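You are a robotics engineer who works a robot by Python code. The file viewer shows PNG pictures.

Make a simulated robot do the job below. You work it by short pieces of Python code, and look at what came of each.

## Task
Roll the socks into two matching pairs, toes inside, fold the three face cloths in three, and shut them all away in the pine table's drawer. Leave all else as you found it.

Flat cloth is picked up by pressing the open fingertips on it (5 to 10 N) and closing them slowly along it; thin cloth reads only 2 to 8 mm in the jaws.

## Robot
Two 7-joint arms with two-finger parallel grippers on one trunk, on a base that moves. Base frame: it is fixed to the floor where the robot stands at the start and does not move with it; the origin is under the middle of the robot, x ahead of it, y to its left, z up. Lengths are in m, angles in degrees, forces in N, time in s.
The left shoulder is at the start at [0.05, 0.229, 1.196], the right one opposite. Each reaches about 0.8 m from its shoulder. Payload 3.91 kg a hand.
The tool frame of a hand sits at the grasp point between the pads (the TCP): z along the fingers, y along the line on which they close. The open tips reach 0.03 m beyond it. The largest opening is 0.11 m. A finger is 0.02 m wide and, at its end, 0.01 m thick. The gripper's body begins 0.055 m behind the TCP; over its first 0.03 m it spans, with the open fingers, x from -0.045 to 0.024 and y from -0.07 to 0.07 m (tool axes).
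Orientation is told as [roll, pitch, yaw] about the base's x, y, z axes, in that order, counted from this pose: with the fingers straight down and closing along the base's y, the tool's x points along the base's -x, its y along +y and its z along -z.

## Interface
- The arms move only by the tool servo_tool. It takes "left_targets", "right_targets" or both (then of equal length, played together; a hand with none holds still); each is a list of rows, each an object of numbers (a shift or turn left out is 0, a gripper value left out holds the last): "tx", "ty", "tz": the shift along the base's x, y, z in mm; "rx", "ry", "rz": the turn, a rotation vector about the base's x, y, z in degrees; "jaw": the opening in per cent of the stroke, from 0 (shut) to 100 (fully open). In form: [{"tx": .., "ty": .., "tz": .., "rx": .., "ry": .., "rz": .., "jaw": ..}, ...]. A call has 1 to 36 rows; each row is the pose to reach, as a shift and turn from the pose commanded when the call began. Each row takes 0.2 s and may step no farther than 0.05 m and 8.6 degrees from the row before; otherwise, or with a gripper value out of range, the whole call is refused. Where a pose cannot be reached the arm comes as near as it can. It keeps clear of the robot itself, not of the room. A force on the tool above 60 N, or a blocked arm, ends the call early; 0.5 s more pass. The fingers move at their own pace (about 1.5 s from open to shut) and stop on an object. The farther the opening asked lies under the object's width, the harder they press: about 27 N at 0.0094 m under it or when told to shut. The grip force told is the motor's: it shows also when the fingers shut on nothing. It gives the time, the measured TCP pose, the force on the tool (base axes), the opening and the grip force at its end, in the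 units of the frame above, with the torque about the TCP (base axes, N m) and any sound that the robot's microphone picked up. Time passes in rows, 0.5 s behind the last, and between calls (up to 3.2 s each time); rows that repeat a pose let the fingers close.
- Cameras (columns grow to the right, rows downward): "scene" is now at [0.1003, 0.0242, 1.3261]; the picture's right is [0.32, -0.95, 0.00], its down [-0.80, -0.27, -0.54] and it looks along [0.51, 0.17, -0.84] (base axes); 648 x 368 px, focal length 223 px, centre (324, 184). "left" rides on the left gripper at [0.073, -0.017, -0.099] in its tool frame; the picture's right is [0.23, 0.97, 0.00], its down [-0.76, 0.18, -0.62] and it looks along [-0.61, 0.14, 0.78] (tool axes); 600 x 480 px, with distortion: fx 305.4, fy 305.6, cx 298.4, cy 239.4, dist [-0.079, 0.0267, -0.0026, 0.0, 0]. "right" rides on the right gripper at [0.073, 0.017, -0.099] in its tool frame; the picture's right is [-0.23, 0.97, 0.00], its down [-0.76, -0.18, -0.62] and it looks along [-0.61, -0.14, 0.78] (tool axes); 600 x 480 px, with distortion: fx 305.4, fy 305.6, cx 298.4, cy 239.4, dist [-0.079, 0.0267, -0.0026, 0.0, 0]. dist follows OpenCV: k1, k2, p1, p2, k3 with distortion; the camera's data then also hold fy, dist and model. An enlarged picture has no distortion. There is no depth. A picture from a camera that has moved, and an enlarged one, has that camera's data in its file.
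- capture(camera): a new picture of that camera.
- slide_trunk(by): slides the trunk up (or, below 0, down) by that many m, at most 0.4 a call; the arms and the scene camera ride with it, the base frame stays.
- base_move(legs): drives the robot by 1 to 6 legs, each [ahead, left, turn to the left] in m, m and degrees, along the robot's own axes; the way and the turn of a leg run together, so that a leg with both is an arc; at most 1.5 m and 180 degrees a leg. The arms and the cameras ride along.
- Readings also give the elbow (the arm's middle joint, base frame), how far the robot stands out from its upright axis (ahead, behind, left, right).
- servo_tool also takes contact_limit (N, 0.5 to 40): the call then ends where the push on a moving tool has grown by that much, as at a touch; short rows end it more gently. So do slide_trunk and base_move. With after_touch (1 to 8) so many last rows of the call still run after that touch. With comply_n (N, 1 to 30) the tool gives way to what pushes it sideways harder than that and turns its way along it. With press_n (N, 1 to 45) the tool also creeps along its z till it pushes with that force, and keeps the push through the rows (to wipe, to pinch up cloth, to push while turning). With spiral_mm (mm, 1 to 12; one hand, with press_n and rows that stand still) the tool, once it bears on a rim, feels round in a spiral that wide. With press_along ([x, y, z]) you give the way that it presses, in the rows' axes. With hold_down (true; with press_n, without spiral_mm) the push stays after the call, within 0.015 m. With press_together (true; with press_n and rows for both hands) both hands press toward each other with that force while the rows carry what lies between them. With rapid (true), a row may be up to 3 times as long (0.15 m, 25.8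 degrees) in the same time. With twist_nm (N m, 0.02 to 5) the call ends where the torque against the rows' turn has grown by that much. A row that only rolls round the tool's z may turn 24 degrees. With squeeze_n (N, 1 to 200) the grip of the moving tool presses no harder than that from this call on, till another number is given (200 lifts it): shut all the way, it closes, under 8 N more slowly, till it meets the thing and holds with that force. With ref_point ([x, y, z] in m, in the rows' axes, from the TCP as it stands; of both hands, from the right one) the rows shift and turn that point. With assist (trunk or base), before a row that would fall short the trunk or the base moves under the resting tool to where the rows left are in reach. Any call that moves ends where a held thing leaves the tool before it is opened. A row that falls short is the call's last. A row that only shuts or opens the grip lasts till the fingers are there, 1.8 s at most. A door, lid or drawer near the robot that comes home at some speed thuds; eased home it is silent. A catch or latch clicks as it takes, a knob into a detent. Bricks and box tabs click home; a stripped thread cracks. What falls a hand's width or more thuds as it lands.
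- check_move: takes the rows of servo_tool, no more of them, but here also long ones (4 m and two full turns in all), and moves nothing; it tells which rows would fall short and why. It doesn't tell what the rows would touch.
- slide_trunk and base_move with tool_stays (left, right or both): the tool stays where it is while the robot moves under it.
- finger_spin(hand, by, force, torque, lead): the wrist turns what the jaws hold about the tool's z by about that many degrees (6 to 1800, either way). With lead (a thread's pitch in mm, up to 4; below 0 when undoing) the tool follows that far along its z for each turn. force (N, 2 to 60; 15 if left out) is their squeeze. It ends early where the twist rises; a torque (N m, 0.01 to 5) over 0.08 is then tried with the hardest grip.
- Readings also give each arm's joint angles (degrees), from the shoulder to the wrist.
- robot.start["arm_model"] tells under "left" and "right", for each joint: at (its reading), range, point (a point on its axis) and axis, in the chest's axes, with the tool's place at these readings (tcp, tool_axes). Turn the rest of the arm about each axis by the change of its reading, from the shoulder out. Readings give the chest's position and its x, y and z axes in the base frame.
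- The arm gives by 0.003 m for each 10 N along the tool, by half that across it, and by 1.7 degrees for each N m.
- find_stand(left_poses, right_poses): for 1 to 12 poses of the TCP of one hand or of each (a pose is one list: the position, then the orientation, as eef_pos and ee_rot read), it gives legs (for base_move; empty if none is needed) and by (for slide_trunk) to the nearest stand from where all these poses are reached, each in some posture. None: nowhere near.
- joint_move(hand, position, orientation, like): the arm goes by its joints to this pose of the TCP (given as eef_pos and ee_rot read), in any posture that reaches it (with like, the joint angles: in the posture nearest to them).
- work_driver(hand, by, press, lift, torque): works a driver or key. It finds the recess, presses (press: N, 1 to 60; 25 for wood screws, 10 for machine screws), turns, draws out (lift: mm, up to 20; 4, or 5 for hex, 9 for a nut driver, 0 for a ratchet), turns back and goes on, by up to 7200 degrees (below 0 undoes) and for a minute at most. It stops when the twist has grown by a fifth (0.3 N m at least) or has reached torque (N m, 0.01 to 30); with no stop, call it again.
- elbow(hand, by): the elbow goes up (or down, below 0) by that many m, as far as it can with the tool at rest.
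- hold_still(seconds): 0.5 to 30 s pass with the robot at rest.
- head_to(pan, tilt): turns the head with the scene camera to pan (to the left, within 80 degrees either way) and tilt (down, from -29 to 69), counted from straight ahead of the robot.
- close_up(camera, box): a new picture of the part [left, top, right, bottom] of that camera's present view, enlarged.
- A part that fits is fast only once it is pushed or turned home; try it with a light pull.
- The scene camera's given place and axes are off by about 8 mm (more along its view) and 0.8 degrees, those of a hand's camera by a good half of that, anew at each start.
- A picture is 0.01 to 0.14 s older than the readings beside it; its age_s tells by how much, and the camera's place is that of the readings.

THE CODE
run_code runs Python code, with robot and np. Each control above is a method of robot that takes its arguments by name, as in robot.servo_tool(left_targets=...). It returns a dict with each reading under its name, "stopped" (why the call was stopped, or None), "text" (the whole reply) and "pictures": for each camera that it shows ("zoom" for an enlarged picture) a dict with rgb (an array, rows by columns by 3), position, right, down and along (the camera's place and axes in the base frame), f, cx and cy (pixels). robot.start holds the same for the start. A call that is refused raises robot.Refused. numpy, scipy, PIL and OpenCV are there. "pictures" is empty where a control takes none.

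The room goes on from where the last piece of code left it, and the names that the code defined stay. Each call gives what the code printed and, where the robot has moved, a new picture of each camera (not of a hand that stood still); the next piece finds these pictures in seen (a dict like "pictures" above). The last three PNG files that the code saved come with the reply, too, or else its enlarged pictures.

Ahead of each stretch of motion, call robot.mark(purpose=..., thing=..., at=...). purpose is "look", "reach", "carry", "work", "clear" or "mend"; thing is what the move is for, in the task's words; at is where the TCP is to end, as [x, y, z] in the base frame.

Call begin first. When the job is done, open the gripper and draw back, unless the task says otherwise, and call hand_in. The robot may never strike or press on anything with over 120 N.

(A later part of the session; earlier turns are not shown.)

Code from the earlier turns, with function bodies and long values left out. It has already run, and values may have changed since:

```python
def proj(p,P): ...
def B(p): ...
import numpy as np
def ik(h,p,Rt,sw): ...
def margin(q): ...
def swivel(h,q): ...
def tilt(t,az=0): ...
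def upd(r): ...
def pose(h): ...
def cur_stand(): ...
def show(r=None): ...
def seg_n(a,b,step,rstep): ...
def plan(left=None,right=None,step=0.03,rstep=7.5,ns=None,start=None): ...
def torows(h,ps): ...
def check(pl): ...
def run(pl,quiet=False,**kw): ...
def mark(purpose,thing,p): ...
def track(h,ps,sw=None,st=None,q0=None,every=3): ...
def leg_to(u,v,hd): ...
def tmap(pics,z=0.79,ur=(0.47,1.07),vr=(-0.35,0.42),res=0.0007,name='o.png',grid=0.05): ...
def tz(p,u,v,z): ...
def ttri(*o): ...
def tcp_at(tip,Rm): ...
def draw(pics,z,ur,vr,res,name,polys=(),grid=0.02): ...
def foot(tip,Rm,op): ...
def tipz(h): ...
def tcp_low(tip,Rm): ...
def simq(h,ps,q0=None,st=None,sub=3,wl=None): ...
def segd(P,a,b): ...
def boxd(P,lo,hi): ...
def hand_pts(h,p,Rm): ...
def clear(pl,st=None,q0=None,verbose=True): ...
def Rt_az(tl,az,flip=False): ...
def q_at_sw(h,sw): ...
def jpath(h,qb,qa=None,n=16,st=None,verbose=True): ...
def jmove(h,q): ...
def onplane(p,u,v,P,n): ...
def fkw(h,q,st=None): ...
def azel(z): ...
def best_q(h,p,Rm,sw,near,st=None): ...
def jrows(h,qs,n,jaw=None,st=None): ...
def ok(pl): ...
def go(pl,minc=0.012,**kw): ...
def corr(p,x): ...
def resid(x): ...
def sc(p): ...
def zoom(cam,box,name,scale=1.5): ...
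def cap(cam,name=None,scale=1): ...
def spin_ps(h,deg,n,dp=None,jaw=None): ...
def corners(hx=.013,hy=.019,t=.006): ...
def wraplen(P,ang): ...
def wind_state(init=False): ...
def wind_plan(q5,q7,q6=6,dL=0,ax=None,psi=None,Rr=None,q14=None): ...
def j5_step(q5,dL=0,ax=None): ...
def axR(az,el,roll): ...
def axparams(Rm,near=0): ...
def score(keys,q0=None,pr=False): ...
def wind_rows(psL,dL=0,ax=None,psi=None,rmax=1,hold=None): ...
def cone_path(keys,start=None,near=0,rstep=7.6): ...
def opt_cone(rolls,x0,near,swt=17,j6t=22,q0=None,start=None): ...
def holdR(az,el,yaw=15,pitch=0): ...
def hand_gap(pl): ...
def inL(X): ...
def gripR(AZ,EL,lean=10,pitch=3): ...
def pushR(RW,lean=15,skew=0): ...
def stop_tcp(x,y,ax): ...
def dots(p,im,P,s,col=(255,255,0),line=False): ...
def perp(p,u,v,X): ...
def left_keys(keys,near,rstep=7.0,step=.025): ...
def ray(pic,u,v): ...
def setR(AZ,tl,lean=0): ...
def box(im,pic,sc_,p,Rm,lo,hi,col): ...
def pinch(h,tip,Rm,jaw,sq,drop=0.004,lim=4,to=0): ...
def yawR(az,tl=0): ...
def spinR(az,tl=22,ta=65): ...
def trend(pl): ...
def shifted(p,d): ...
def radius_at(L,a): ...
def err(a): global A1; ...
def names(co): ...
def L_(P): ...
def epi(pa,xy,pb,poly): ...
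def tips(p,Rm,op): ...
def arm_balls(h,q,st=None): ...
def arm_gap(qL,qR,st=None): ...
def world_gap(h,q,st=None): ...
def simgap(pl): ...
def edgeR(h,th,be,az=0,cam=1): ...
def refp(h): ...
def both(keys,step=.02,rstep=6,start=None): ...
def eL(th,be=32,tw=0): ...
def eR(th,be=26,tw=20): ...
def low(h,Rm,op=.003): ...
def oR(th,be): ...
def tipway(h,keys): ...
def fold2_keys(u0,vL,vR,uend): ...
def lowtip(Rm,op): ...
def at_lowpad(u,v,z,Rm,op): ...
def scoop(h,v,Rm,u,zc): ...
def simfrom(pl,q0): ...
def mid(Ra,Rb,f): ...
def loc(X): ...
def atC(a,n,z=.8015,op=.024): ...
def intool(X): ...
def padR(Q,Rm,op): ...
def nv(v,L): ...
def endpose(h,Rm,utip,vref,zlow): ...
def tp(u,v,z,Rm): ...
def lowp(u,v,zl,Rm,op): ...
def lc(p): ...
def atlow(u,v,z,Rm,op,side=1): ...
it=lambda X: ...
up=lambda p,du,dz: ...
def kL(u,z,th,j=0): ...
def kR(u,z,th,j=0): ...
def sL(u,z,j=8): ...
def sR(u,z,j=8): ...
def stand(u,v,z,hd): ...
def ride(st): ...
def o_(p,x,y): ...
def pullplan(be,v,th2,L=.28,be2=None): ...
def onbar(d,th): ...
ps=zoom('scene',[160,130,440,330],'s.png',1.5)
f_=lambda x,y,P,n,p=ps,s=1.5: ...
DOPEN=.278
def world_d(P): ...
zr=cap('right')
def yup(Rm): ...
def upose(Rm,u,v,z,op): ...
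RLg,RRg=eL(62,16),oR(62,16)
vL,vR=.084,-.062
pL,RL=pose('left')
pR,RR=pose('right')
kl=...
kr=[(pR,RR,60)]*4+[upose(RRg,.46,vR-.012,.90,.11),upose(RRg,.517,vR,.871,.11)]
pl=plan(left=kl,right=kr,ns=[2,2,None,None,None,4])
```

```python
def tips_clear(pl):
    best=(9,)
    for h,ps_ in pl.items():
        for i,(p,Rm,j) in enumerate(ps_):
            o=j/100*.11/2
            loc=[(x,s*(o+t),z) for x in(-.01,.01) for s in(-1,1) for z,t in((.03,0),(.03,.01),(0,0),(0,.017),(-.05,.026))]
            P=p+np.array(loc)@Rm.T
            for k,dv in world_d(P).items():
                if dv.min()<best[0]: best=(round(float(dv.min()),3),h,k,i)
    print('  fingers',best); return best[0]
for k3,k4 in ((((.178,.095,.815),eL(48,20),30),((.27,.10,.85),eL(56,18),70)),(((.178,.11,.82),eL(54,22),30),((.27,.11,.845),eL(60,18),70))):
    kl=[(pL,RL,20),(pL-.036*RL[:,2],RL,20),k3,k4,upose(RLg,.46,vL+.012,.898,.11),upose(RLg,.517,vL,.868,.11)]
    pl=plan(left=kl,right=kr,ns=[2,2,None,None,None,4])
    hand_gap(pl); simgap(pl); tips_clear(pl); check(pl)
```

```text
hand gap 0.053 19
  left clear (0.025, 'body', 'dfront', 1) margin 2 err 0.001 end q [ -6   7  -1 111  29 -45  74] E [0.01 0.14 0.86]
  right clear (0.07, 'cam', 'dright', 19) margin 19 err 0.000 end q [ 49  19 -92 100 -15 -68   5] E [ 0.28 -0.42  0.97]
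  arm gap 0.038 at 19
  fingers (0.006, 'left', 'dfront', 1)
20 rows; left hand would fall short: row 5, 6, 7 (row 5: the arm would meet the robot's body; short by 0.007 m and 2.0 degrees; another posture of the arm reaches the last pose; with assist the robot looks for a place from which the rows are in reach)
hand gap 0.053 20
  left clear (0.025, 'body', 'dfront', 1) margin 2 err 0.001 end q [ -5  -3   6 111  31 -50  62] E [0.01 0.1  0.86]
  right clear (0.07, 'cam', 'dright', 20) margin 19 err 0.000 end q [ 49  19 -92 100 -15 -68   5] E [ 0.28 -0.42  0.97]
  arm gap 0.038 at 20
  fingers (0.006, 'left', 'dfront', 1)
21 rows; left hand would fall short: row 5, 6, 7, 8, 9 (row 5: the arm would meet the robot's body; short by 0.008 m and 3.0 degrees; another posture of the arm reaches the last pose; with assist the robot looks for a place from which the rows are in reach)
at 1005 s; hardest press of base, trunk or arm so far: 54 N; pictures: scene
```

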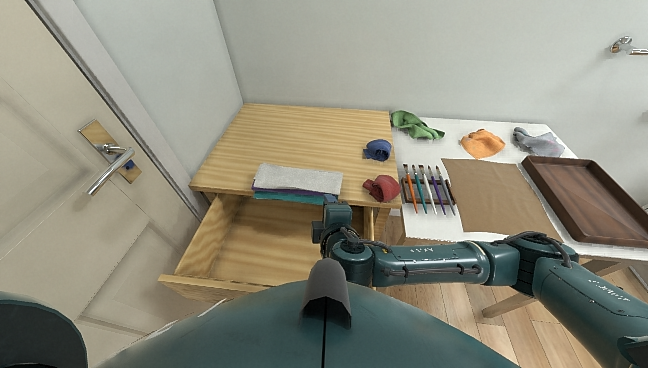

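```python
import itertools
for v3,th3,be3 in ((.06,40,17),(.06,46,14),(.075,42,17),(.05,44,20),(.07,42,24),(.09,42,12)):
    k3=((.19,v3,.81),eL(th3,be3),20); k4=((.27,v3+.01,.835),eL(54,17),60)
    kl=[(pL,RL,20),(pL-.030*RL[:,2],RL,20),k3,k4,upose(RLg,.46,vL+.012,.898,.11),upose(RLg,.517,vL,.868,.11)]
    pl=plan(left=kl,right=kr,ns=[2,2,None,None,None,4],step=.02)
    print('--',v3,th3,be3); w,o=clear(pl,verbose=False); print([np.round(o['left'][i][1],2) for i in (3,5,7,9,12)],min(margin(x[0]) for x in o['left'])); tips_clear(pl); check(pl)
```

```text
-- 0.06 40 17
[array([-0.22,  0.14,  0.98]), array([-0.22,  0.14,  0.98]), array([-0.21,  0.14,  0.97]), array([-0.2 ,  0.15,  0.95]), array([-0.16,  0.16,  0.92])] 2.0071289356881152
  fingers (0.0, 'left', 'dfront', 8)
24 rows; every row is in reach
-- 0.06 46 14
[array([-0.22,  0.14,  0.98]), array([-0.23,  0.14,  0.99]), array([-0.23,  0.14,  0.98]), array([-0.2 ,  0.15,  0.96]), array([-0.16,  0.16,  0.92])] 2.033228627553882
  fingers (0.0, 'left', 'dfront', 8)
24 rows; every row is in reach
-- 0.075 42 17
[array([-0.22,  0.14,  0.98]), array([-0.23,  0.16,  0.99]), array([-0.22,  0.16,  0.98]), array([-0.2 ,  0.17,  0.96]), array([-0.16,  0.17,  0.93])] 2.0896637178429103
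  fingers (0.0, 'left', 'dfront', 8)
24 rows; every row is in reach
-- 0.05 44 20
[array([-0.22,  0.14,  0.98]), array([-0.22,  0.15,  0.99]), array([-0.23,  0.16,  0.99]), array([-0.21,  0.15,  0.97]), array([-0.18,  0.15,  0.93])] 2.023454996120506
  fingers (0.0, 'left', 'dfront', 9)
25 rows; every row is in reach
-- 0.07 42 24
[array([-0.22,  0.14,  0.98]), array([-0.22,  0.18,  0.99]), array([-0.21,  0.19,  0.98]), array([-0.2 ,  0.18,  0.96]), array([-0.16,  0.17,  0.93])] 2.7032549277778344
  fingers (0.0, 'left', 'dfront', 8)
24 rows; every row is in reach
-- 0.09 42 12
[array([-0.22,  0.14,  0.98]), array([-0.23,  0.14,  0.99]), array([-0.23,  0.14,  0.99]), array([-0.21,  0.16,  0.97]), array([-0.18,  0.19,  0.94])] 2.0708170631000087
  fingers (0.0, 'left', 'dfront', 9)
25 rows; every row is in reach
at 1005 s; hardest press of base, trunk or arm so far: 54 N; pictures: scene
```

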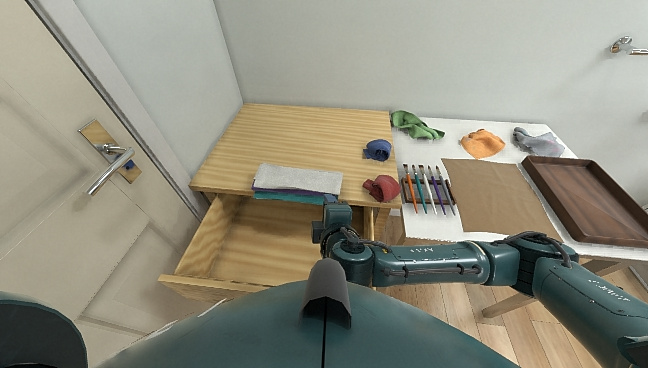

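```python
for v3,th3,be3,z3 in ((.068,50,22,.822),(.06,50,20,.825),(.07,48,25,.825),(.06,54,22,.825)):
    k3=((.182,v3,z3),eL(th3,be3),20); k4=((.26,v3+.008,.85),eL(58,20),40)
    kl=[(pL,RL,20),(pL-.030*RL[:,2],RL,20),k3,k4,upose(RLg,.46,vL+.012,.898,.11),upose(RLg,.517,vL,.868,.11)]
    pl=plan(left=kl,right=kr,ns=[2,2,None,None,None,4],step=.025)
    print('--',v3,th3,be3); w,o=clear(pl); print([np.round(o['left'][i][1],2) for i in (3,5,7,9,12)],min(margin(x[0]) for x in o['left'])); tips_clear({'left':pl['left'][3:]}); check(pl)
```

```text
-- 0.068 50 22
  left clear (0.025, 'body', 'dfront', 1) margin 2 err 0.001 end q [ -5  12  -5 111  28 -42  81] E [0.01 0.17 0.87]
  right clear (0.07, 'cam', 'dright', 21) margin 19 err 0.000 end q [ 49  19 -92 100 -15 -68   5] E [ 0.28 -0.42  0.97]
[array([-0.22,  0.14,  0.98]), array([-0.23,  0.18,  1.01]), array([-0.22,  0.2 ,  1.  ]), array([-0.2 ,  0.19,  0.97]), array([-0.15,  0.19,  0.92])] 2.2313585825790767
  fingers (0.014, 'left', 'dfront', 1)
22 rows; left hand would fall short: row 6, 7, 8 (row 6: the arm would meet the robot's body; short by 0.025 m and 7.0 degrees; another posture of the arm reaches the last pose; with assist the robot looks for a place from which the rows are in reach)
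-- 0.06 50 20
  left clear (0.025, 'body', 'dfront', 1) margin 2 err 0.005 end q [ -5  12  -5 111  28 -42  80] E [0.01 0.17 0.87]
  right clear (0.07, 'cam', 'dright', 21) margin 19 err 0.000 end q [ 49  19 -92 100 -15 -68   5] E [ 0.28 -0.42  0.97]
[array([-0.22,  0.14,  0.98]), array([-0.24,  0.17,  1.01]), array([-0.23,  0.18,  1.  ]), array([-0.2 ,  0.18,  0.97]), array([-0.15,  0.18,  0.92])] 2.000740650295853
  fingers (0.014, 'left', 'dfront', 1)
22 rows; left hand would fall short: row 6, 7, 8 (row 6: the arm would meet the robot's body; short by 0.027 m and 7.0 degrees; another posture of the arm reaches the last pose; with assist the robot looks for a place from which the rows are in reach)
-- 0.07 48 25
  left clear (0.025, 'body', 'dfront', 1) margin 2 err 0.002 end q [ -5  11  -5 111  28 -43  80] E [0.01 0.17 0.87]
  right clear (0.07, 'cam', 'dright', 21) margin 19 err 0.000 end q [ 49  19 -92 100 -15 -68   5] E [ 0.28 -0.42  0.97]
[array([-0.22,  0.14,  0.98]), array([-0.23,  0.19,  1.01]), array([-0.22,  0.21,  1.  ]), array([-0.2 ,  0.2 ,  0.97]), array([-0.15,  0.18,  0.92])] 2.004256384776653
  fingers (0.014, 'left', 'dfront', 1)
22 rows; left hand would fall short: row 6, 7 (row 6: the arm would meet the robot's body; short by 0.023 m and 6.0 degrees; another posture of the arm reaches the last pose; with assist the robot looks for a place from which the rows are in reach)
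-- 0.06 54 22
  left clear (0.025, 'body', 'dfront', 1) margin 2 err 0.001 end q [ -5  12  -5 111  28 -42  81] E [0.01 0.17 0.87]
  right clear (0.07, 'cam', 'dright', 22) margin 19 err 0.000 end q [ 49  19 -92 100 -15 -68   5] E [ 0.28 -0.42  0.97]
[array([-0.22,  0.14,  0.98]), array([-0.23,  0.17,  1.  ]), array([-0.24,  0.21,  1.02]), array([-0.22,  0.19,  0.99]), array([-0.17,  0.18,  0.94])] 2.0883588695443933
  fingers (0.012, 'left', 'dfront', 2)
23 rows; left hand would fall short: row 6, 7, 8, 9 (row 6: the arm would meet the robot's body; short by 0.02 m and 6.0 degrees; another posture of the arm reaches the last pose; with assist the robot looks for a place from which the rows are in reach)
at 1005 s; hardest press of base, trunk or arm so far: 54 N; pictures: scene
```

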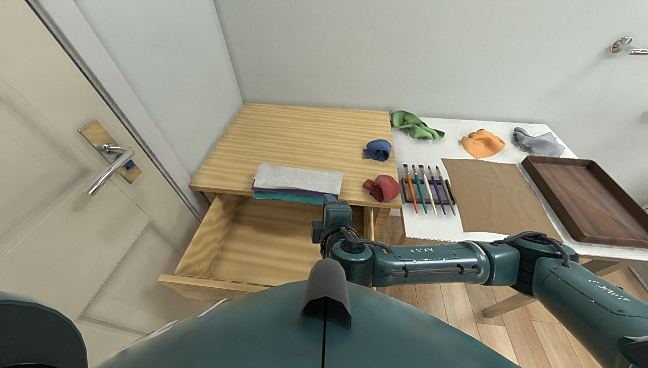

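```python
mark('clear','drawer handle',pL-.03*RL[:,2]+np.array([0,0,.035]))
r=go(plan(left=[(pL,RL,20),(pL-.030*RL[:,2],RL,20)],ns=[2,2]),quiet=True)
r=upd(robot.slide_trunk(by=0.035)); show(r)
pL,RL=pose('left'); pR,RR=pose('right')
k3=((.182,.07,.828),eL(40,18),20); k4=((.26,.078,.855),eL(54,18),40)
kl=[k3,k4,upose(RLg,.46,vL+.012,.898,.11),upose(RLg,.517,vL,.868,.11)]
kr=[(pR,RR,60)]*2+[upose(RRg,.46,vR-.012,.90,.11),upose(RRg,.517,vR,.871,.11)]
pl=plan(left=kl,right=kr,ns=[None,None,None,4],step=.025)
hand_gap(pl); simgap(pl); tips_clear(pl); check(pl)
```

```text
left clear (0.025, 'body', 'dfront', 1) margin 8 err 0.000 end q [-55   9  -2 136  22 -49  83] E [-0.22  0.14  0.98]
4 rows; every row is in reach
left p [0.1605 0.0637 0.786 ] z [ 0.48 -0.3  -0.83] x [-0.15 -0.95  0.26] open 0.0222 grip 0.1 F [-0.5 -1.3 -0.4] q [-55  10  -2 136  23 -51  82] E [-0.221  0.146  1.014] sw 19
right p [ 0.3697 -0.0948  0.9336] z [ 0.79  0.24 -0.56] x [ 0.2  -0.97 -0.14] open 0.0663 grip 0.2 F [-1.8  1.8 -1. ] q [ 47  22 -89 125  -7 -91   0] E [ 0.269 -0.435  1.005] sw 60
t 1008.0 chest [-0.0157 -0.1223  1.2048] hd [0.0133, -0.1228, 19.0] out [0.44, 0.3, 0.33, 0.38]
  > hardest press of base, trunk or arm so far: 54 N
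  > stops so far: 1
hand gap 0.053 16
  left clear (0.044, 'body', 'dfront', 8) margin 3 err 0.001 end q [ -6  12  -6 105  30 -36  77] E [0.01 0.17 0.9 ]
  right clear (0.07, 'cam', 'dright', 16) margin 19 err 0.000 end q [ 47  18 -94  94 -19 -65   9] E [ 0.27 -0.41  1.  ]
  arm gap 0.038 at 16
  fingers (0.022, 'left', 'dfront', 0)
17 rows; every row is in reach
at 1008 s; hardest press of base, trunk or arm so far: 54 N; pictures: scene, right, left
```

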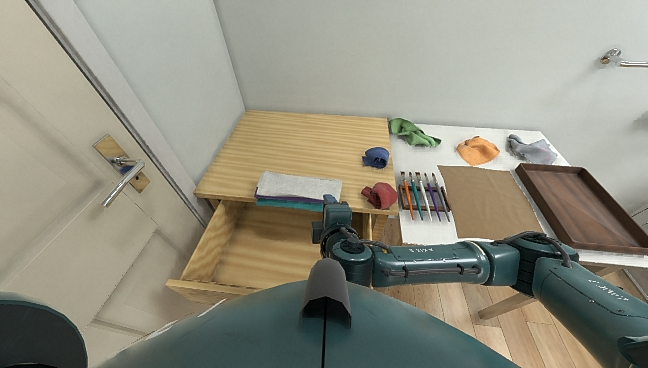

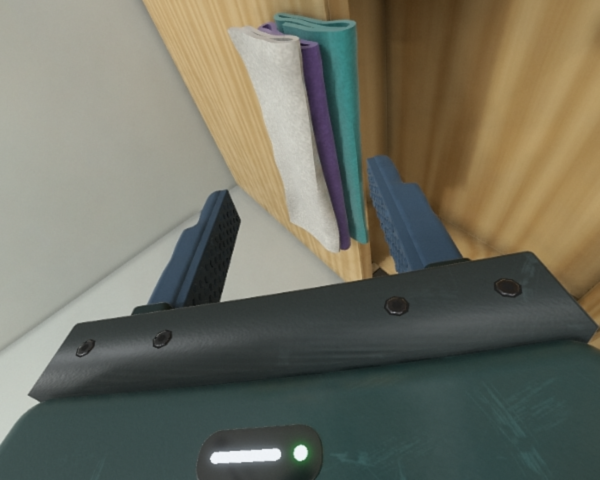

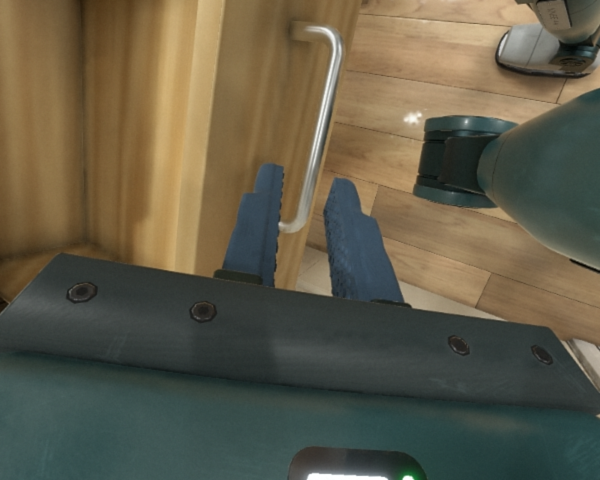

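```python
mark('reach','stack of face cloths',kl[-1][0])
r=go(pl)
ps=zoom('scene',[160,130,440,330],'s.png',1.5)
pl_=cap('left','l.png',1.3); pr_=cap('right','r.png',1.3)
```

```text
left clear (0.044, 'body', 'dfront', 8) margin 3 err 0.001 end q [ -6  12  -6 105  30 -36  77] E [0.01 0.17 0.9 ]
  right clear (0.07, 'cam', 'dright', 16) margin 19 err 0.000 end q [ 47  18 -94  94 -19 -65   9] E [ 0.27 -0.41  1.  ]
17 rows; every row is in reach
left p [0.4659 0.0918 0.8335] z [ 0.85 -0.27 -0.45] x [-0.24 -0.96  0.13] open 0.1096 grip 0.1 F [-1.1 -2.1 -0.3] q [ -6  11  -5 105  30 -36  76] E [0.005 0.164 0.9  ] sw 14
right p [ 0.4654 -0.0704  0.8368] z [ 0.85  0.28 -0.45] x [ 0.24 -0.96 -0.13] open 0.11 grip 0.0 F [-1.9  1.7 -1.2] q [ 46  18 -93  94 -20 -65   9] E [ 0.267 -0.411  0.995] sw 67
t 1011.9 chest [-0.0158 -0.1223  1.205 ] hd [0.0133, -0.1228, 19.0] out [0.55, 0.3, 0.34, 0.36]
  > left joints allow a turn about the tool's z of: [360.0, -40.0]
  > right joints allow a turn about the tool's z of: [150.0, -230.0]
  > hardest press of base, trunk or arm so far: 54 N
  > stops so far: 1
at 1012 s; hardest press of base, trunk or arm so far: 54 N; pictures: scene, right, left, s.png, l.png, r.png
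```

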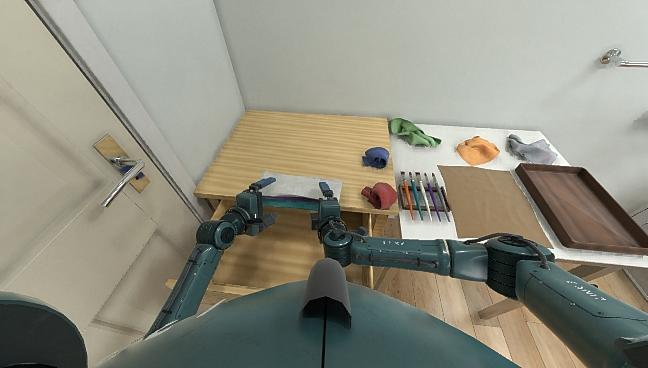

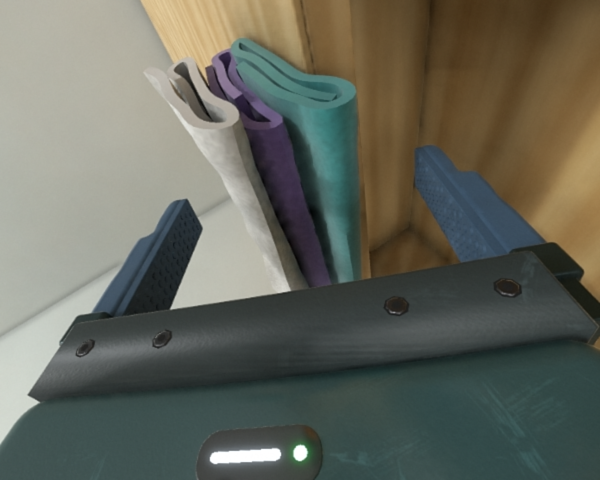

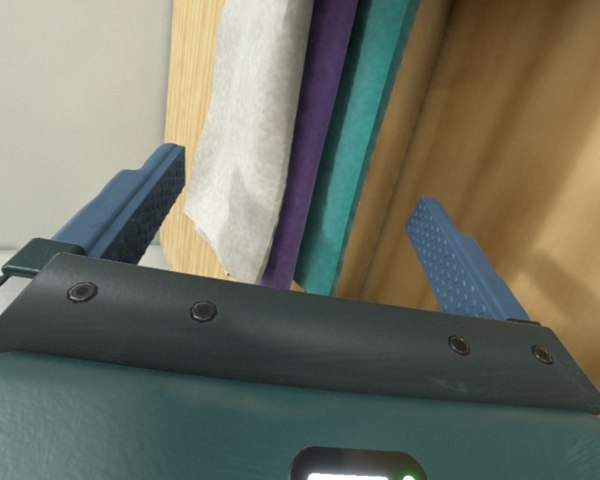

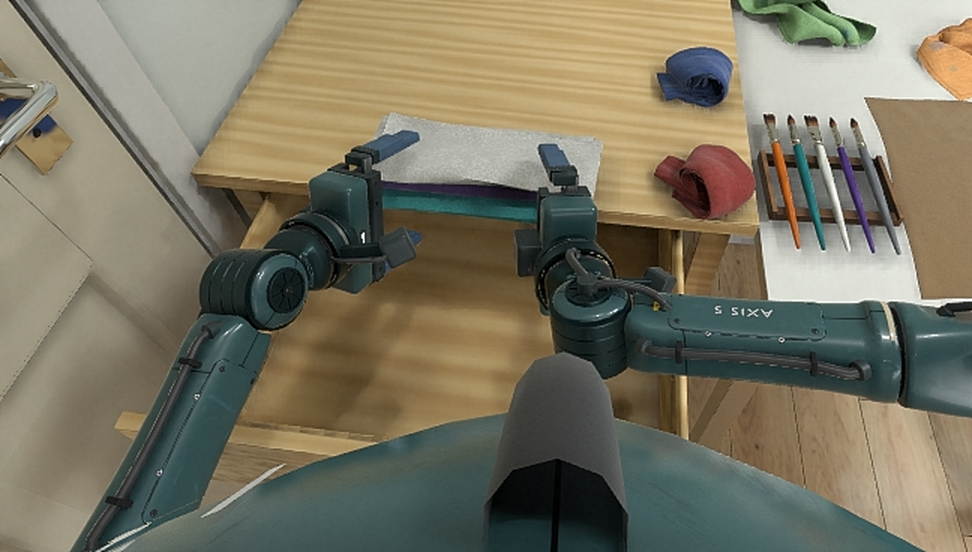

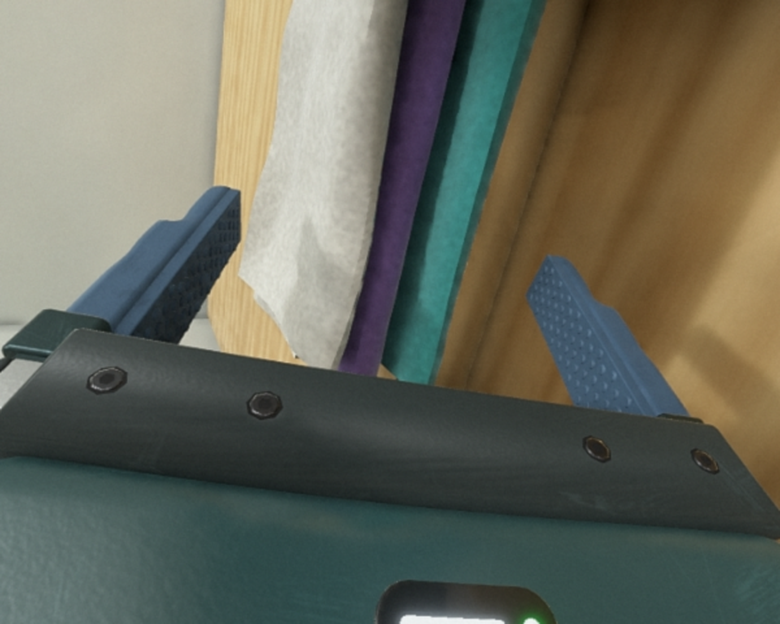

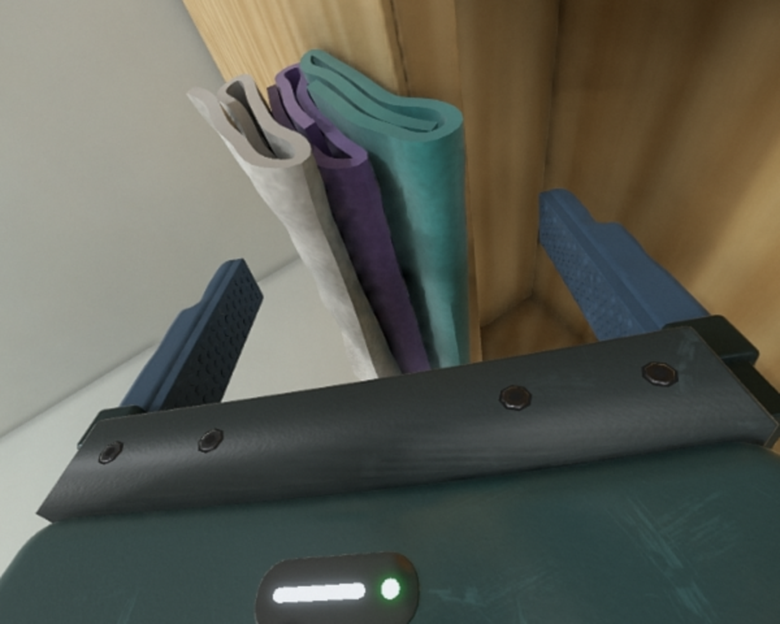

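```python
for z in (.777,.781):
    print(z,'L under',[np.round(onplane(lc(pl_),x/1.3,y/1.3,(0,0,z),(0,0,1)),4) for x,y in [(584,5),(520,215),(467,380)]])
print('R under',[np.round(onplane(pr_,x/1.3,y/1.3,(0,0,.781),(0,0,1)),4) for x,y in [(456,5),(463,100),(481,350)]],'top',[np.round(onplane(pr_,x/1.3,y/1.3,(0,0,.801),(0,0,1)),4) for x,y in [(386,5),(403,90)]])
print('R profile teal',[np.round(onplane(pr_,x/1.3,y/1.3,(0,-.113,0),(0,1,0)),4) for x,y in [(310,52),(405,95),(450,102),(462,118),(420,142)]])
print('R profile purple',[np.round(onplane(pr_,x/1.3,y/1.3,(0,-.106,0),(0,1,0)),4) for x,y in [(285,68),(368,158),(320,120)]])
print('R profile grey',[np.round(onplane(pr_,x/1.3,y/1.3,(0,-.119,0),(0,1,0)),4) for x,y in [(235,78),(190,92),(310,150),(275,168)]])
print('L teal edge',[np.round(onplane(lc(pl_),x/1.3,y/1.3,(0,0,.797),(0,0,1)),4) for x,y in [(545,5),(480,210),(432,380)]])
kl=[upose(RLg,.521,vL,.831,.085),upose(RLg,.505,vL,.831,.055),upose(RLg,.500,vL,.832,.034)]
kr=[upose(RRg,.521,vR,.835,.085),upose(RRg,.505,vR,.835,.055),upose(RRg,.500,vR,.836,.034)]
pl=plan(left=kl,right=kr,ns=[4,4,3])
tips_clear(pl); simgap(pl)
for k in kl: print(np.round(k[0]+.03*k[1][:,2]-k[2]/100*.055*yup(k[1]),4))
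```

```text
0.777 L under [array([ 0.4812, -0.0129,  0.777 ]), array([0.479 , 0.0595, 0.777 ]), array([0.4768, 0.1356, 0.777 ])]
0.781 L under [array([ 0.478 , -0.0111,  0.781 ]), array([0.4758, 0.0592, 0.781 ]), array([0.4736, 0.1329, 0.781 ])]
R under [array([ 0.4954, -0.128 ,  0.781 ]), array([ 0.4957, -0.101 ,  0.781 ]), array([0.4954, 0.0655, 0.781 ])] top [array([ 0.4972, -0.1346,  0.801 ]), array([ 0.497 , -0.1127,  0.801 ])]
R profile teal [array([ 0.5546, -0.113 ,  0.8066]), array([ 0.4934, -0.113 ,  0.8026]), array([ 0.4793, -0.113 ,  0.7971]), array([ 0.4705, -0.113 ,  0.7999]), array([ 0.4703, -0.113 ,  0.8131])]
R profile purple [array([ 0.5717, -0.106 ,  0.814 ]), array([ 0.4856, -0.106 ,  0.8217]), array([ 0.5178, -0.106 ,  0.8222])]
R profile grey [array([ 0.5469, -0.119 ,  0.8376]), array([ 0.555 , -0.119 ,  0.8531]), array([ 0.4808, -0.119 ,  0.8371]), array([ 0.4814, -0.119 ,  0.8465])]
L teal edge [array([ 0.4796, -0.0054,  0.797 ]), array([0.4812, 0.0606, 0.797 ]), array([0.4788, 0.1339, 0.797 ])]
  fingers (0.008, 'left', 'top', 10)
  left clear (0.06, 'body', 'top', 3) margin 34 err 0.000 end q [ -6  11  -6 104  31 -36  76] E [0.01 0.17 0.9 ]
  right clear (0.046, 'cam', 'dright', 3) margin 39 err 0.000 end q [ 46  18 -93  94 -19 -65   9] E [ 0.27 -0.41  0.99]
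  arm gap 0.037 at 0
[0.4811 0.084  0.7559]
[0.4792 0.084  0.7824]
[0.484 0.084 0.802]
at 1012 s; hardest press of base, trunk or arm so far: 54 N; pictures: none, as the robot has not moved
```

```python
kl=[upose(RLg,.527,vL,.831,.085),upose(RLg,.515,vL,.831,.060),upose(RLg,.503,vL,.832,.044)]
kr=[upose(RRg,.527,vR,.835,.085),upose(RRg,.515,vR,.835,.060),upose(RRg,.503,vR,.836,.044)]
for k in kl: print(np.round(k[0]+.03*k[1][:,2]-k[2]/100*.055*yup(k[1]),4))
pl=plan(left=kl,right=kr,ns=[5,4,4])
tips_clear(pl)
mark('work','stack of face cloths',kl[-1][0])
r=go(pl,squeeze_n=10)
ps=zoom('scene',[160,130,440,330],'s.png',1.5)
pl_=cap('left','l.png',1.3); pr_=cap('right','r.png',1.3)
```

```text
[0.4871 0.084  0.7559]
[0.4868 0.084  0.778 ]
[0.4823 0.084  0.7932]
  fingers (0.005, 'right', 'top', 8)
  left clear (0.054, 'body', 'top', 4) margin 34 err 0.000 end q [ -6  11  -6 103  31 -35  75] E [0.01 0.17 0.9 ]
  right clear (0.046, 'cam', 'dright', 4) margin 39 err 0.000 end q [ 46  18 -93  93 -20 -64  10] E [ 0.27 -0.41  0.99]
13 rows; every row is in reach
left p [0.4672 0.0925 0.826 ] z [ 0.85 -0.28 -0.45] x [-0.24 -0.96  0.13] open 0.0658 grip 0.1 F [-0.4 -2.1 -0.2] q [ -6  12  -6 103  31 -35  77] E [0.007 0.172 0.9  ] sw 16
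right p [ 0.468  -0.071   0.8294] z [ 0.85  0.28 -0.45] x [ 0.24 -0.96 -0.13] open 0.0665 grip 0.2 F [-1.3  1.9 -1.2] q [ 46  18 -94  93 -20 -64  10] E [ 0.268 -0.411  0.995] sw 68
t 1015.0 chest [-0.0156 -0.1223  1.2038] hd [0.0133, -0.1228, 19.0] out [0.54, 0.3, 0.35, 0.36]
  > left joints allow a turn about the tool's z of: [360.0, -40.0]
  > right joints allow a turn about the tool's z of: [150.0, -230.0]
  > hardest press of base, trunk or arm so far: 54 N
  > stops so far: 1
at 1016 s; hardest press of base, trunk or arm so far: 54 N; pictures: scene, right, left, s.png, l.png, r.png
```

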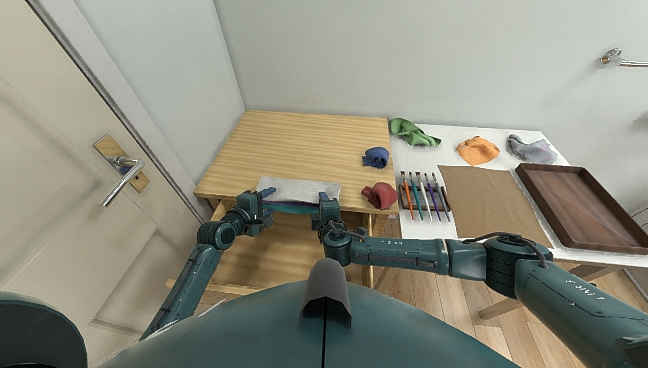

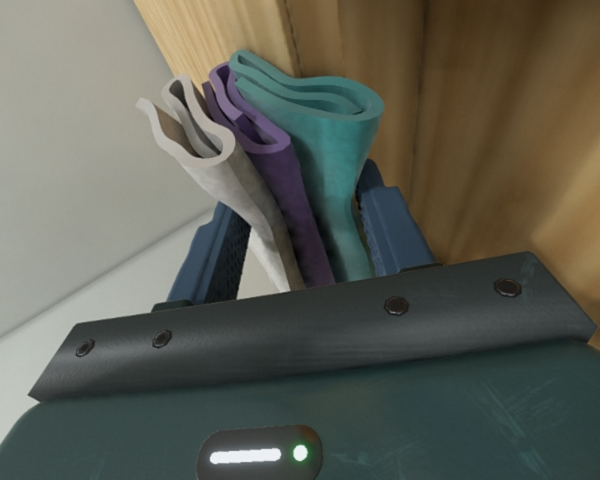

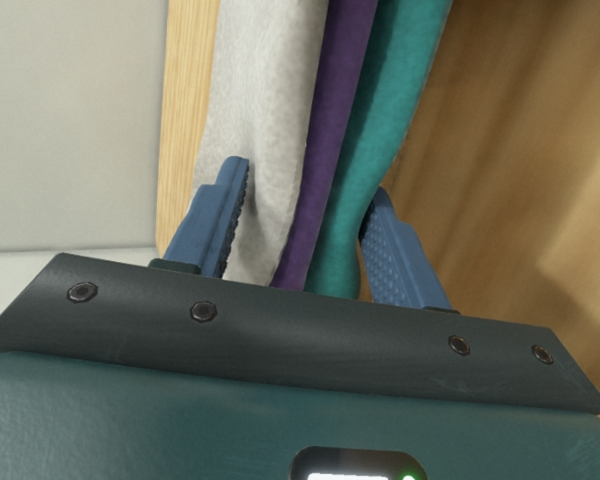

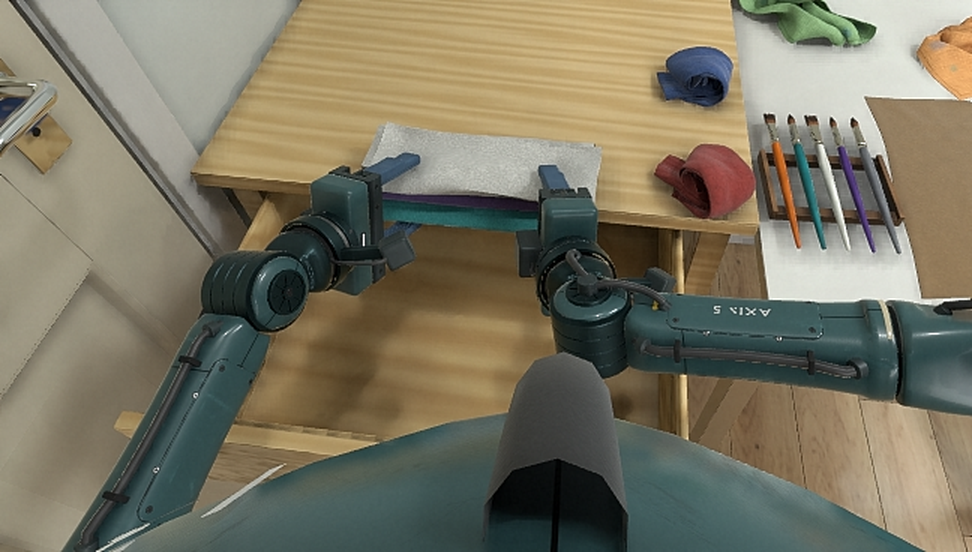

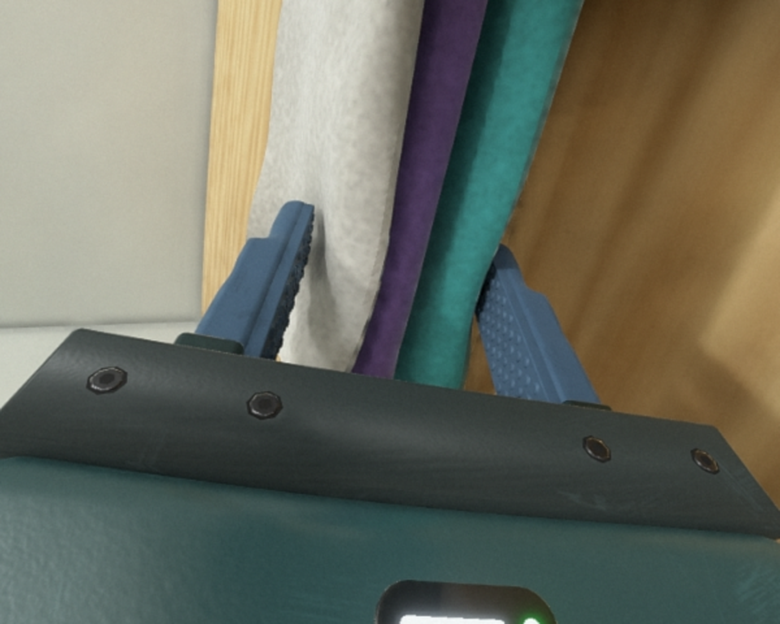

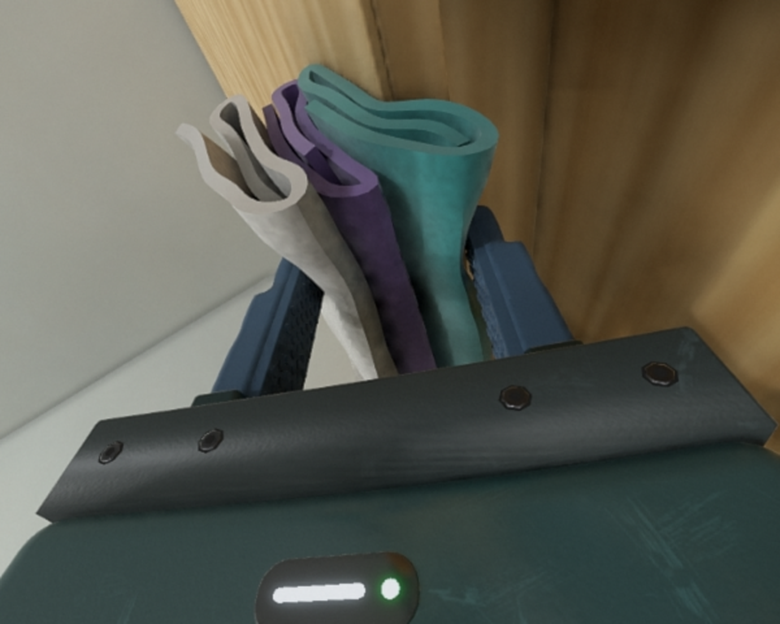

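```python
r_=robot.capture(camera='right'); print(r_['text'][:600])
pr_=cap('right','r.png',1.3); pl_=cap('left','l.png',1.3)
print('R profile teal',[np.round(onplane(pr_,x/1.3,y/1.3,(0,-.113,0),(0,1,0)),4) for x,y in [(310,68),(385,100),(460,103),(497,135),(450,153)]])
print('R profile purple',[np.round(onplane(pr_,x/1.3,y/1.3,(0,-.106,0),(0,1,0)),4) for x,y in [(285,85),(377,185),(315,150)]])
print('R profile grey',[np.round(onplane(pr_,x/1.3,y/1.3,(0,-.119,0),(0,1,0)),4) for x,y in [(228,100),(180,130),(305,190),(262,212)]])
for h,pic in (('left',lc(pl_)),('right',pr_)):
    p,Rm=pose(h)
    for op in (.044,.066):
        print(h,op,[np.round(proj(pic,B(p+.03*Rm[:,2]+s*op/2*yup(Rm)+.01*Rm[:,0]))[0]*1.3) for s in (1,-1)])
```

```text
taken
R profile teal [array([ 0.5408, -0.113 ,  0.8061]), array([ 0.4968, -0.113 ,  0.8014]), array([ 0.4776, -0.113 ,  0.7897]), array([ 0.4593, -0.113 ,  0.7932]), array([ 0.4622, -0.113 ,  0.8047])]
R profile purple [array([ 0.556 , -0.106 ,  0.8134]), array([ 0.4745, -0.106 ,  0.8195]), array([ 0.5037, -0.106 ,  0.8243])]
R profile grey [array([ 0.5322, -0.119 ,  0.8375]), array([ 0.5292, -0.119 ,  0.855 ]), array([ 0.4685, -0.119 ,  0.8377]), array([ 0.4695, -0.119 ,  0.8479])]
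left 0.044 [array([347., 221.]), array([464., 246.])]
left 0.066 [array([316., 215.]), array([491., 252.])]
right 0.044 [array([323., 241.]), array([443., 215.])]
right 0.066 [array([295., 247.]), array([474., 209.])]
at 1017 s; hardest press of base, trunk or arm so far: 54 N; pictures: r.png, l.png
```

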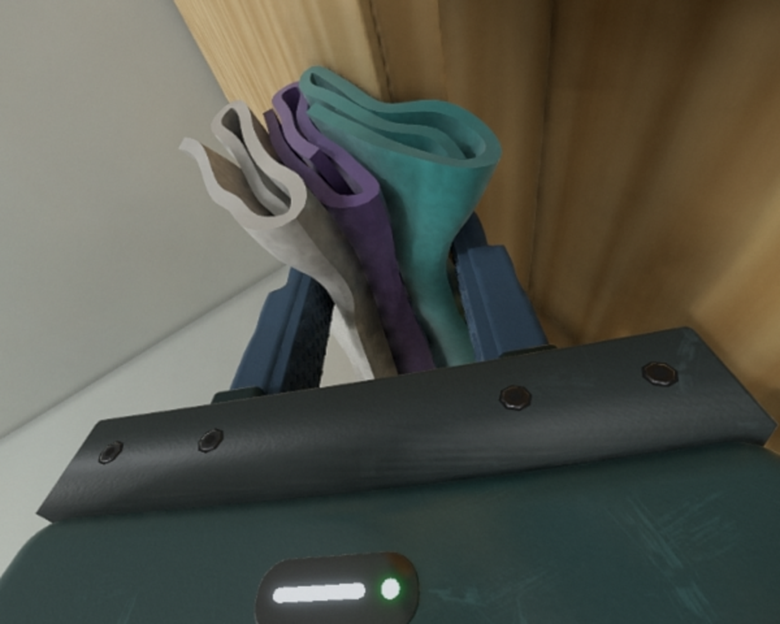

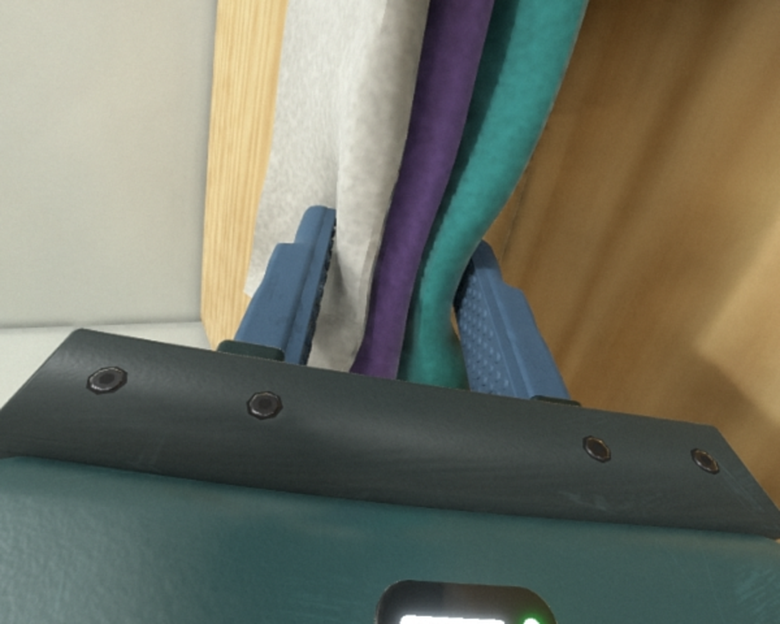

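```python
pL,RL=pose('left'); pR,RR=pose('right')
d=np.array([.002,0,.009])
pl=plan(left=[(pL+d,RL,0),(None,None,0)],right=[(pR+d,RR,0),(None,None,0)],ns=[5,5])
r=run(pl,squeeze_n=10)
pr_=cap('right','r.png',1.3); pl_=cap('left','l.png',1.3)
ps=zoom('scene',[200,150,400,270],'s.png',1.5)
```

```text
left p [0.469  0.092  0.8354] z [ 0.85 -0.28 -0.45] x [-0.25 -0.96  0.13] open 0.0325 grip 7.3 F [-0.5 -3.5 -0.3] q [ -5  12  -6 105  30 -37  77] E [0.009 0.171 0.9  ] sw 16
right p [ 0.4702 -0.0697  0.8393] z [ 0.85  0.28 -0.45] x [ 0.25 -0.96 -0.13] open 0.0295 grip 7.8 F [-1.7  3.1 -1. ] q [ 47  18 -93  94 -18 -64   8] E [ 0.271 -0.413  0.998] sw 68
t 1019.2 chest [-0.0156 -0.1223  1.2038] hd [0.0133, -0.1228, 19.0] out [0.54, 0.3, 0.35, 0.36]
  > left_mean force: [0.56, -3.7, -0.3]
  > right_mean force: [-2.34, 2.66, -1.0]
  > left joints allow a turn about the tool's z of: [360.0, -40.0]
  > right joints allow a turn about the tool's z of: [150.0, -230.0]
  > hardest press of base, trunk or arm so far: 54 N
  > stops so far: 1
at 1020 s; hardest press of base, trunk or arm so far: 54 N; pictures: scene, right, left, r.png, l.png, s.png
```

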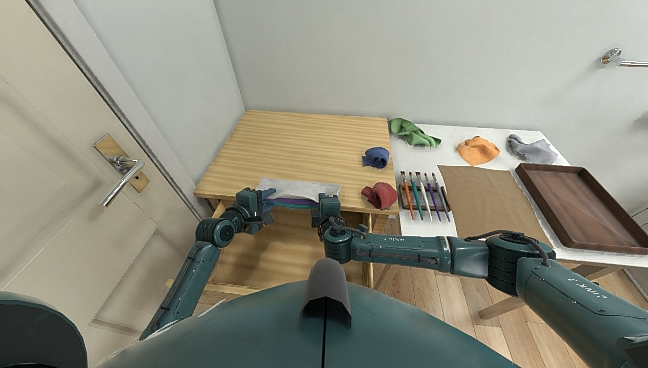

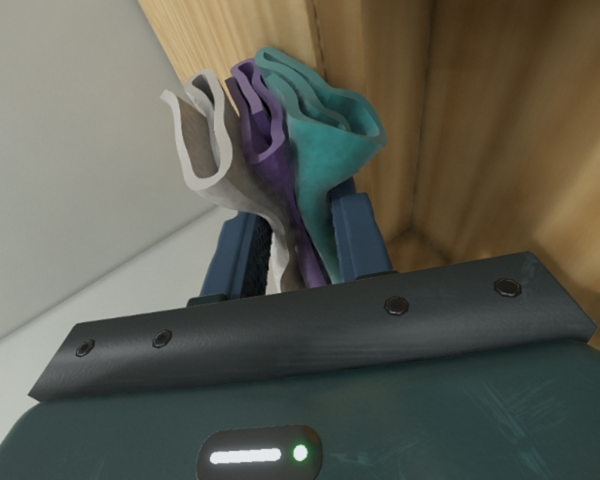

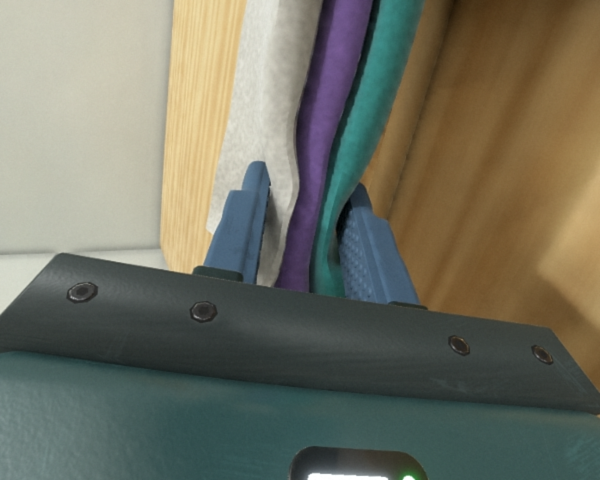

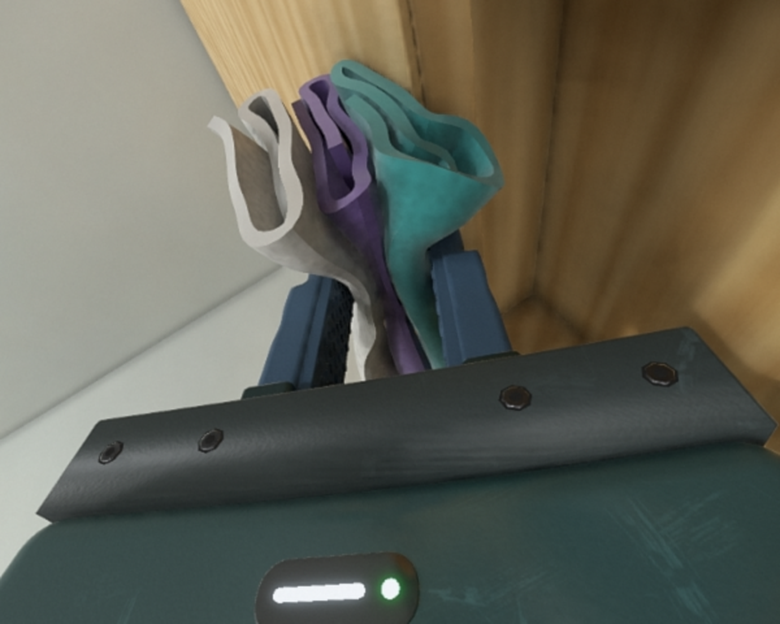

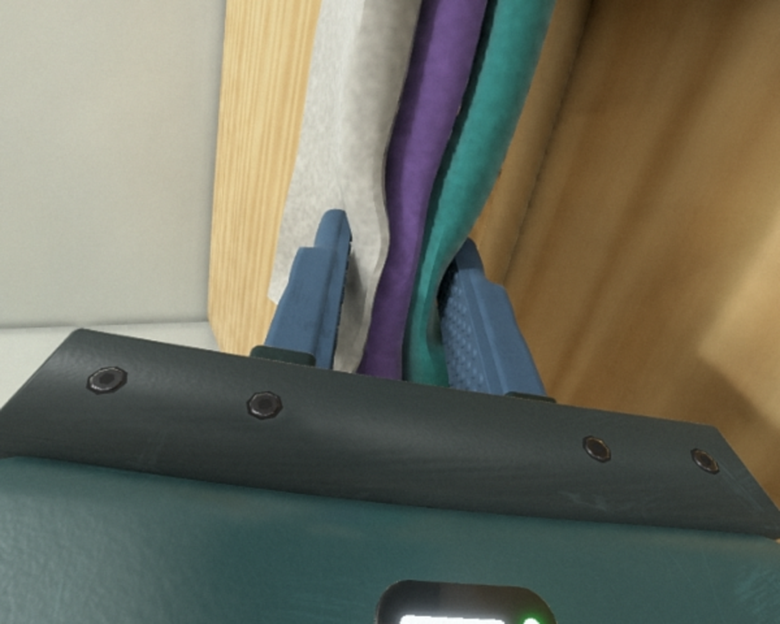

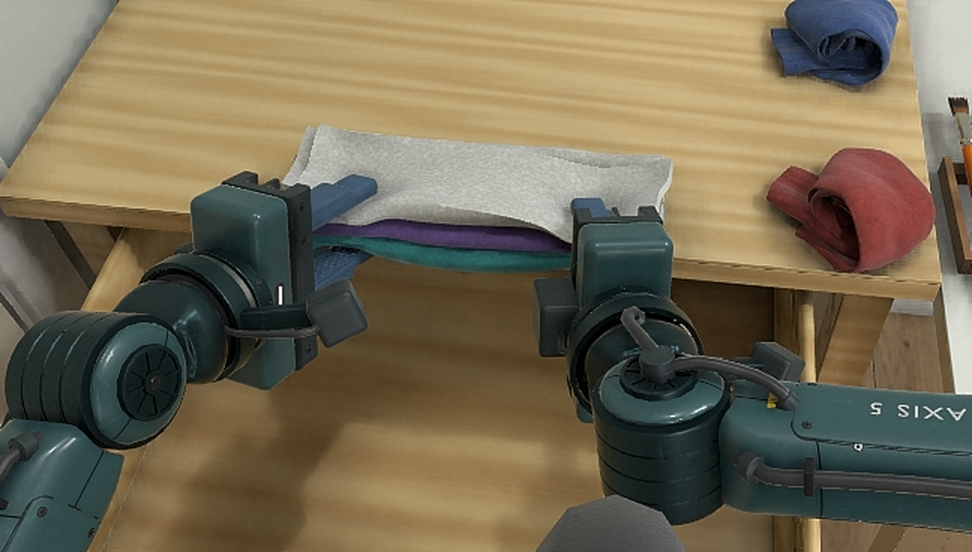

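```python
REF={'left':np.array([0,0,.03]),'right':np.array([0,0,.03])}
a,b=refp('left'),refp('right'); ws=a-b; m0=(a+b)/2; print(m0,ws)
ws2=ws-np.array([0,.001,0])
k1=[((.478,m0[1]+.004,.842),ws2,eL(64,16),oR(64,16)),((.425,m0[1]+.025,.84),ws2,eL(64,16),oR(64,16))]
k2=[((.415,.052,.79),ws2,eL(58,16),oR(58,16)),((.425,.055,.735),ws2,eL(50,16),oR(50,16)),((.50,.055,.705),ws2,eL(52,16),oR(52,16))]
k3=[((.505,.055,.675),ws2,eL(52,16),oR(52,16)),((.485,.055,.657),ws2,eL(48,16),oR(48,16))]
pl=both(k1+k2+k3,step=.02)
hand_gap(pl); simgap(pl); tips_clear({h:v[3:] for h,v in pl.items()}); check(pl)
```

```text
[0.495  0.0111 0.8238] [-0.0011  0.145  -0.0038]
hand gap 0.051 19
  left clear (-0.003, 'fore', 'dfront', 19) margin 27 err 0.001 end q [  3  18 -14  73  49 -26  66] E [0.05 0.2  0.91]
  right clear (0.005, 'body', 'top', 17) margin 23 err 0.000 end q [ 39   0 -95  54 -16 -43  16] E [ 0.24 -0.32  0.96]
  arm gap 0.036 at 19
  fingers (0.014, 'left', 'dfloor', 16)
20 rows; every row is in reach
at 1022 s; hardest press of base, trunk or arm so far: 54 N; pictures: scene
```

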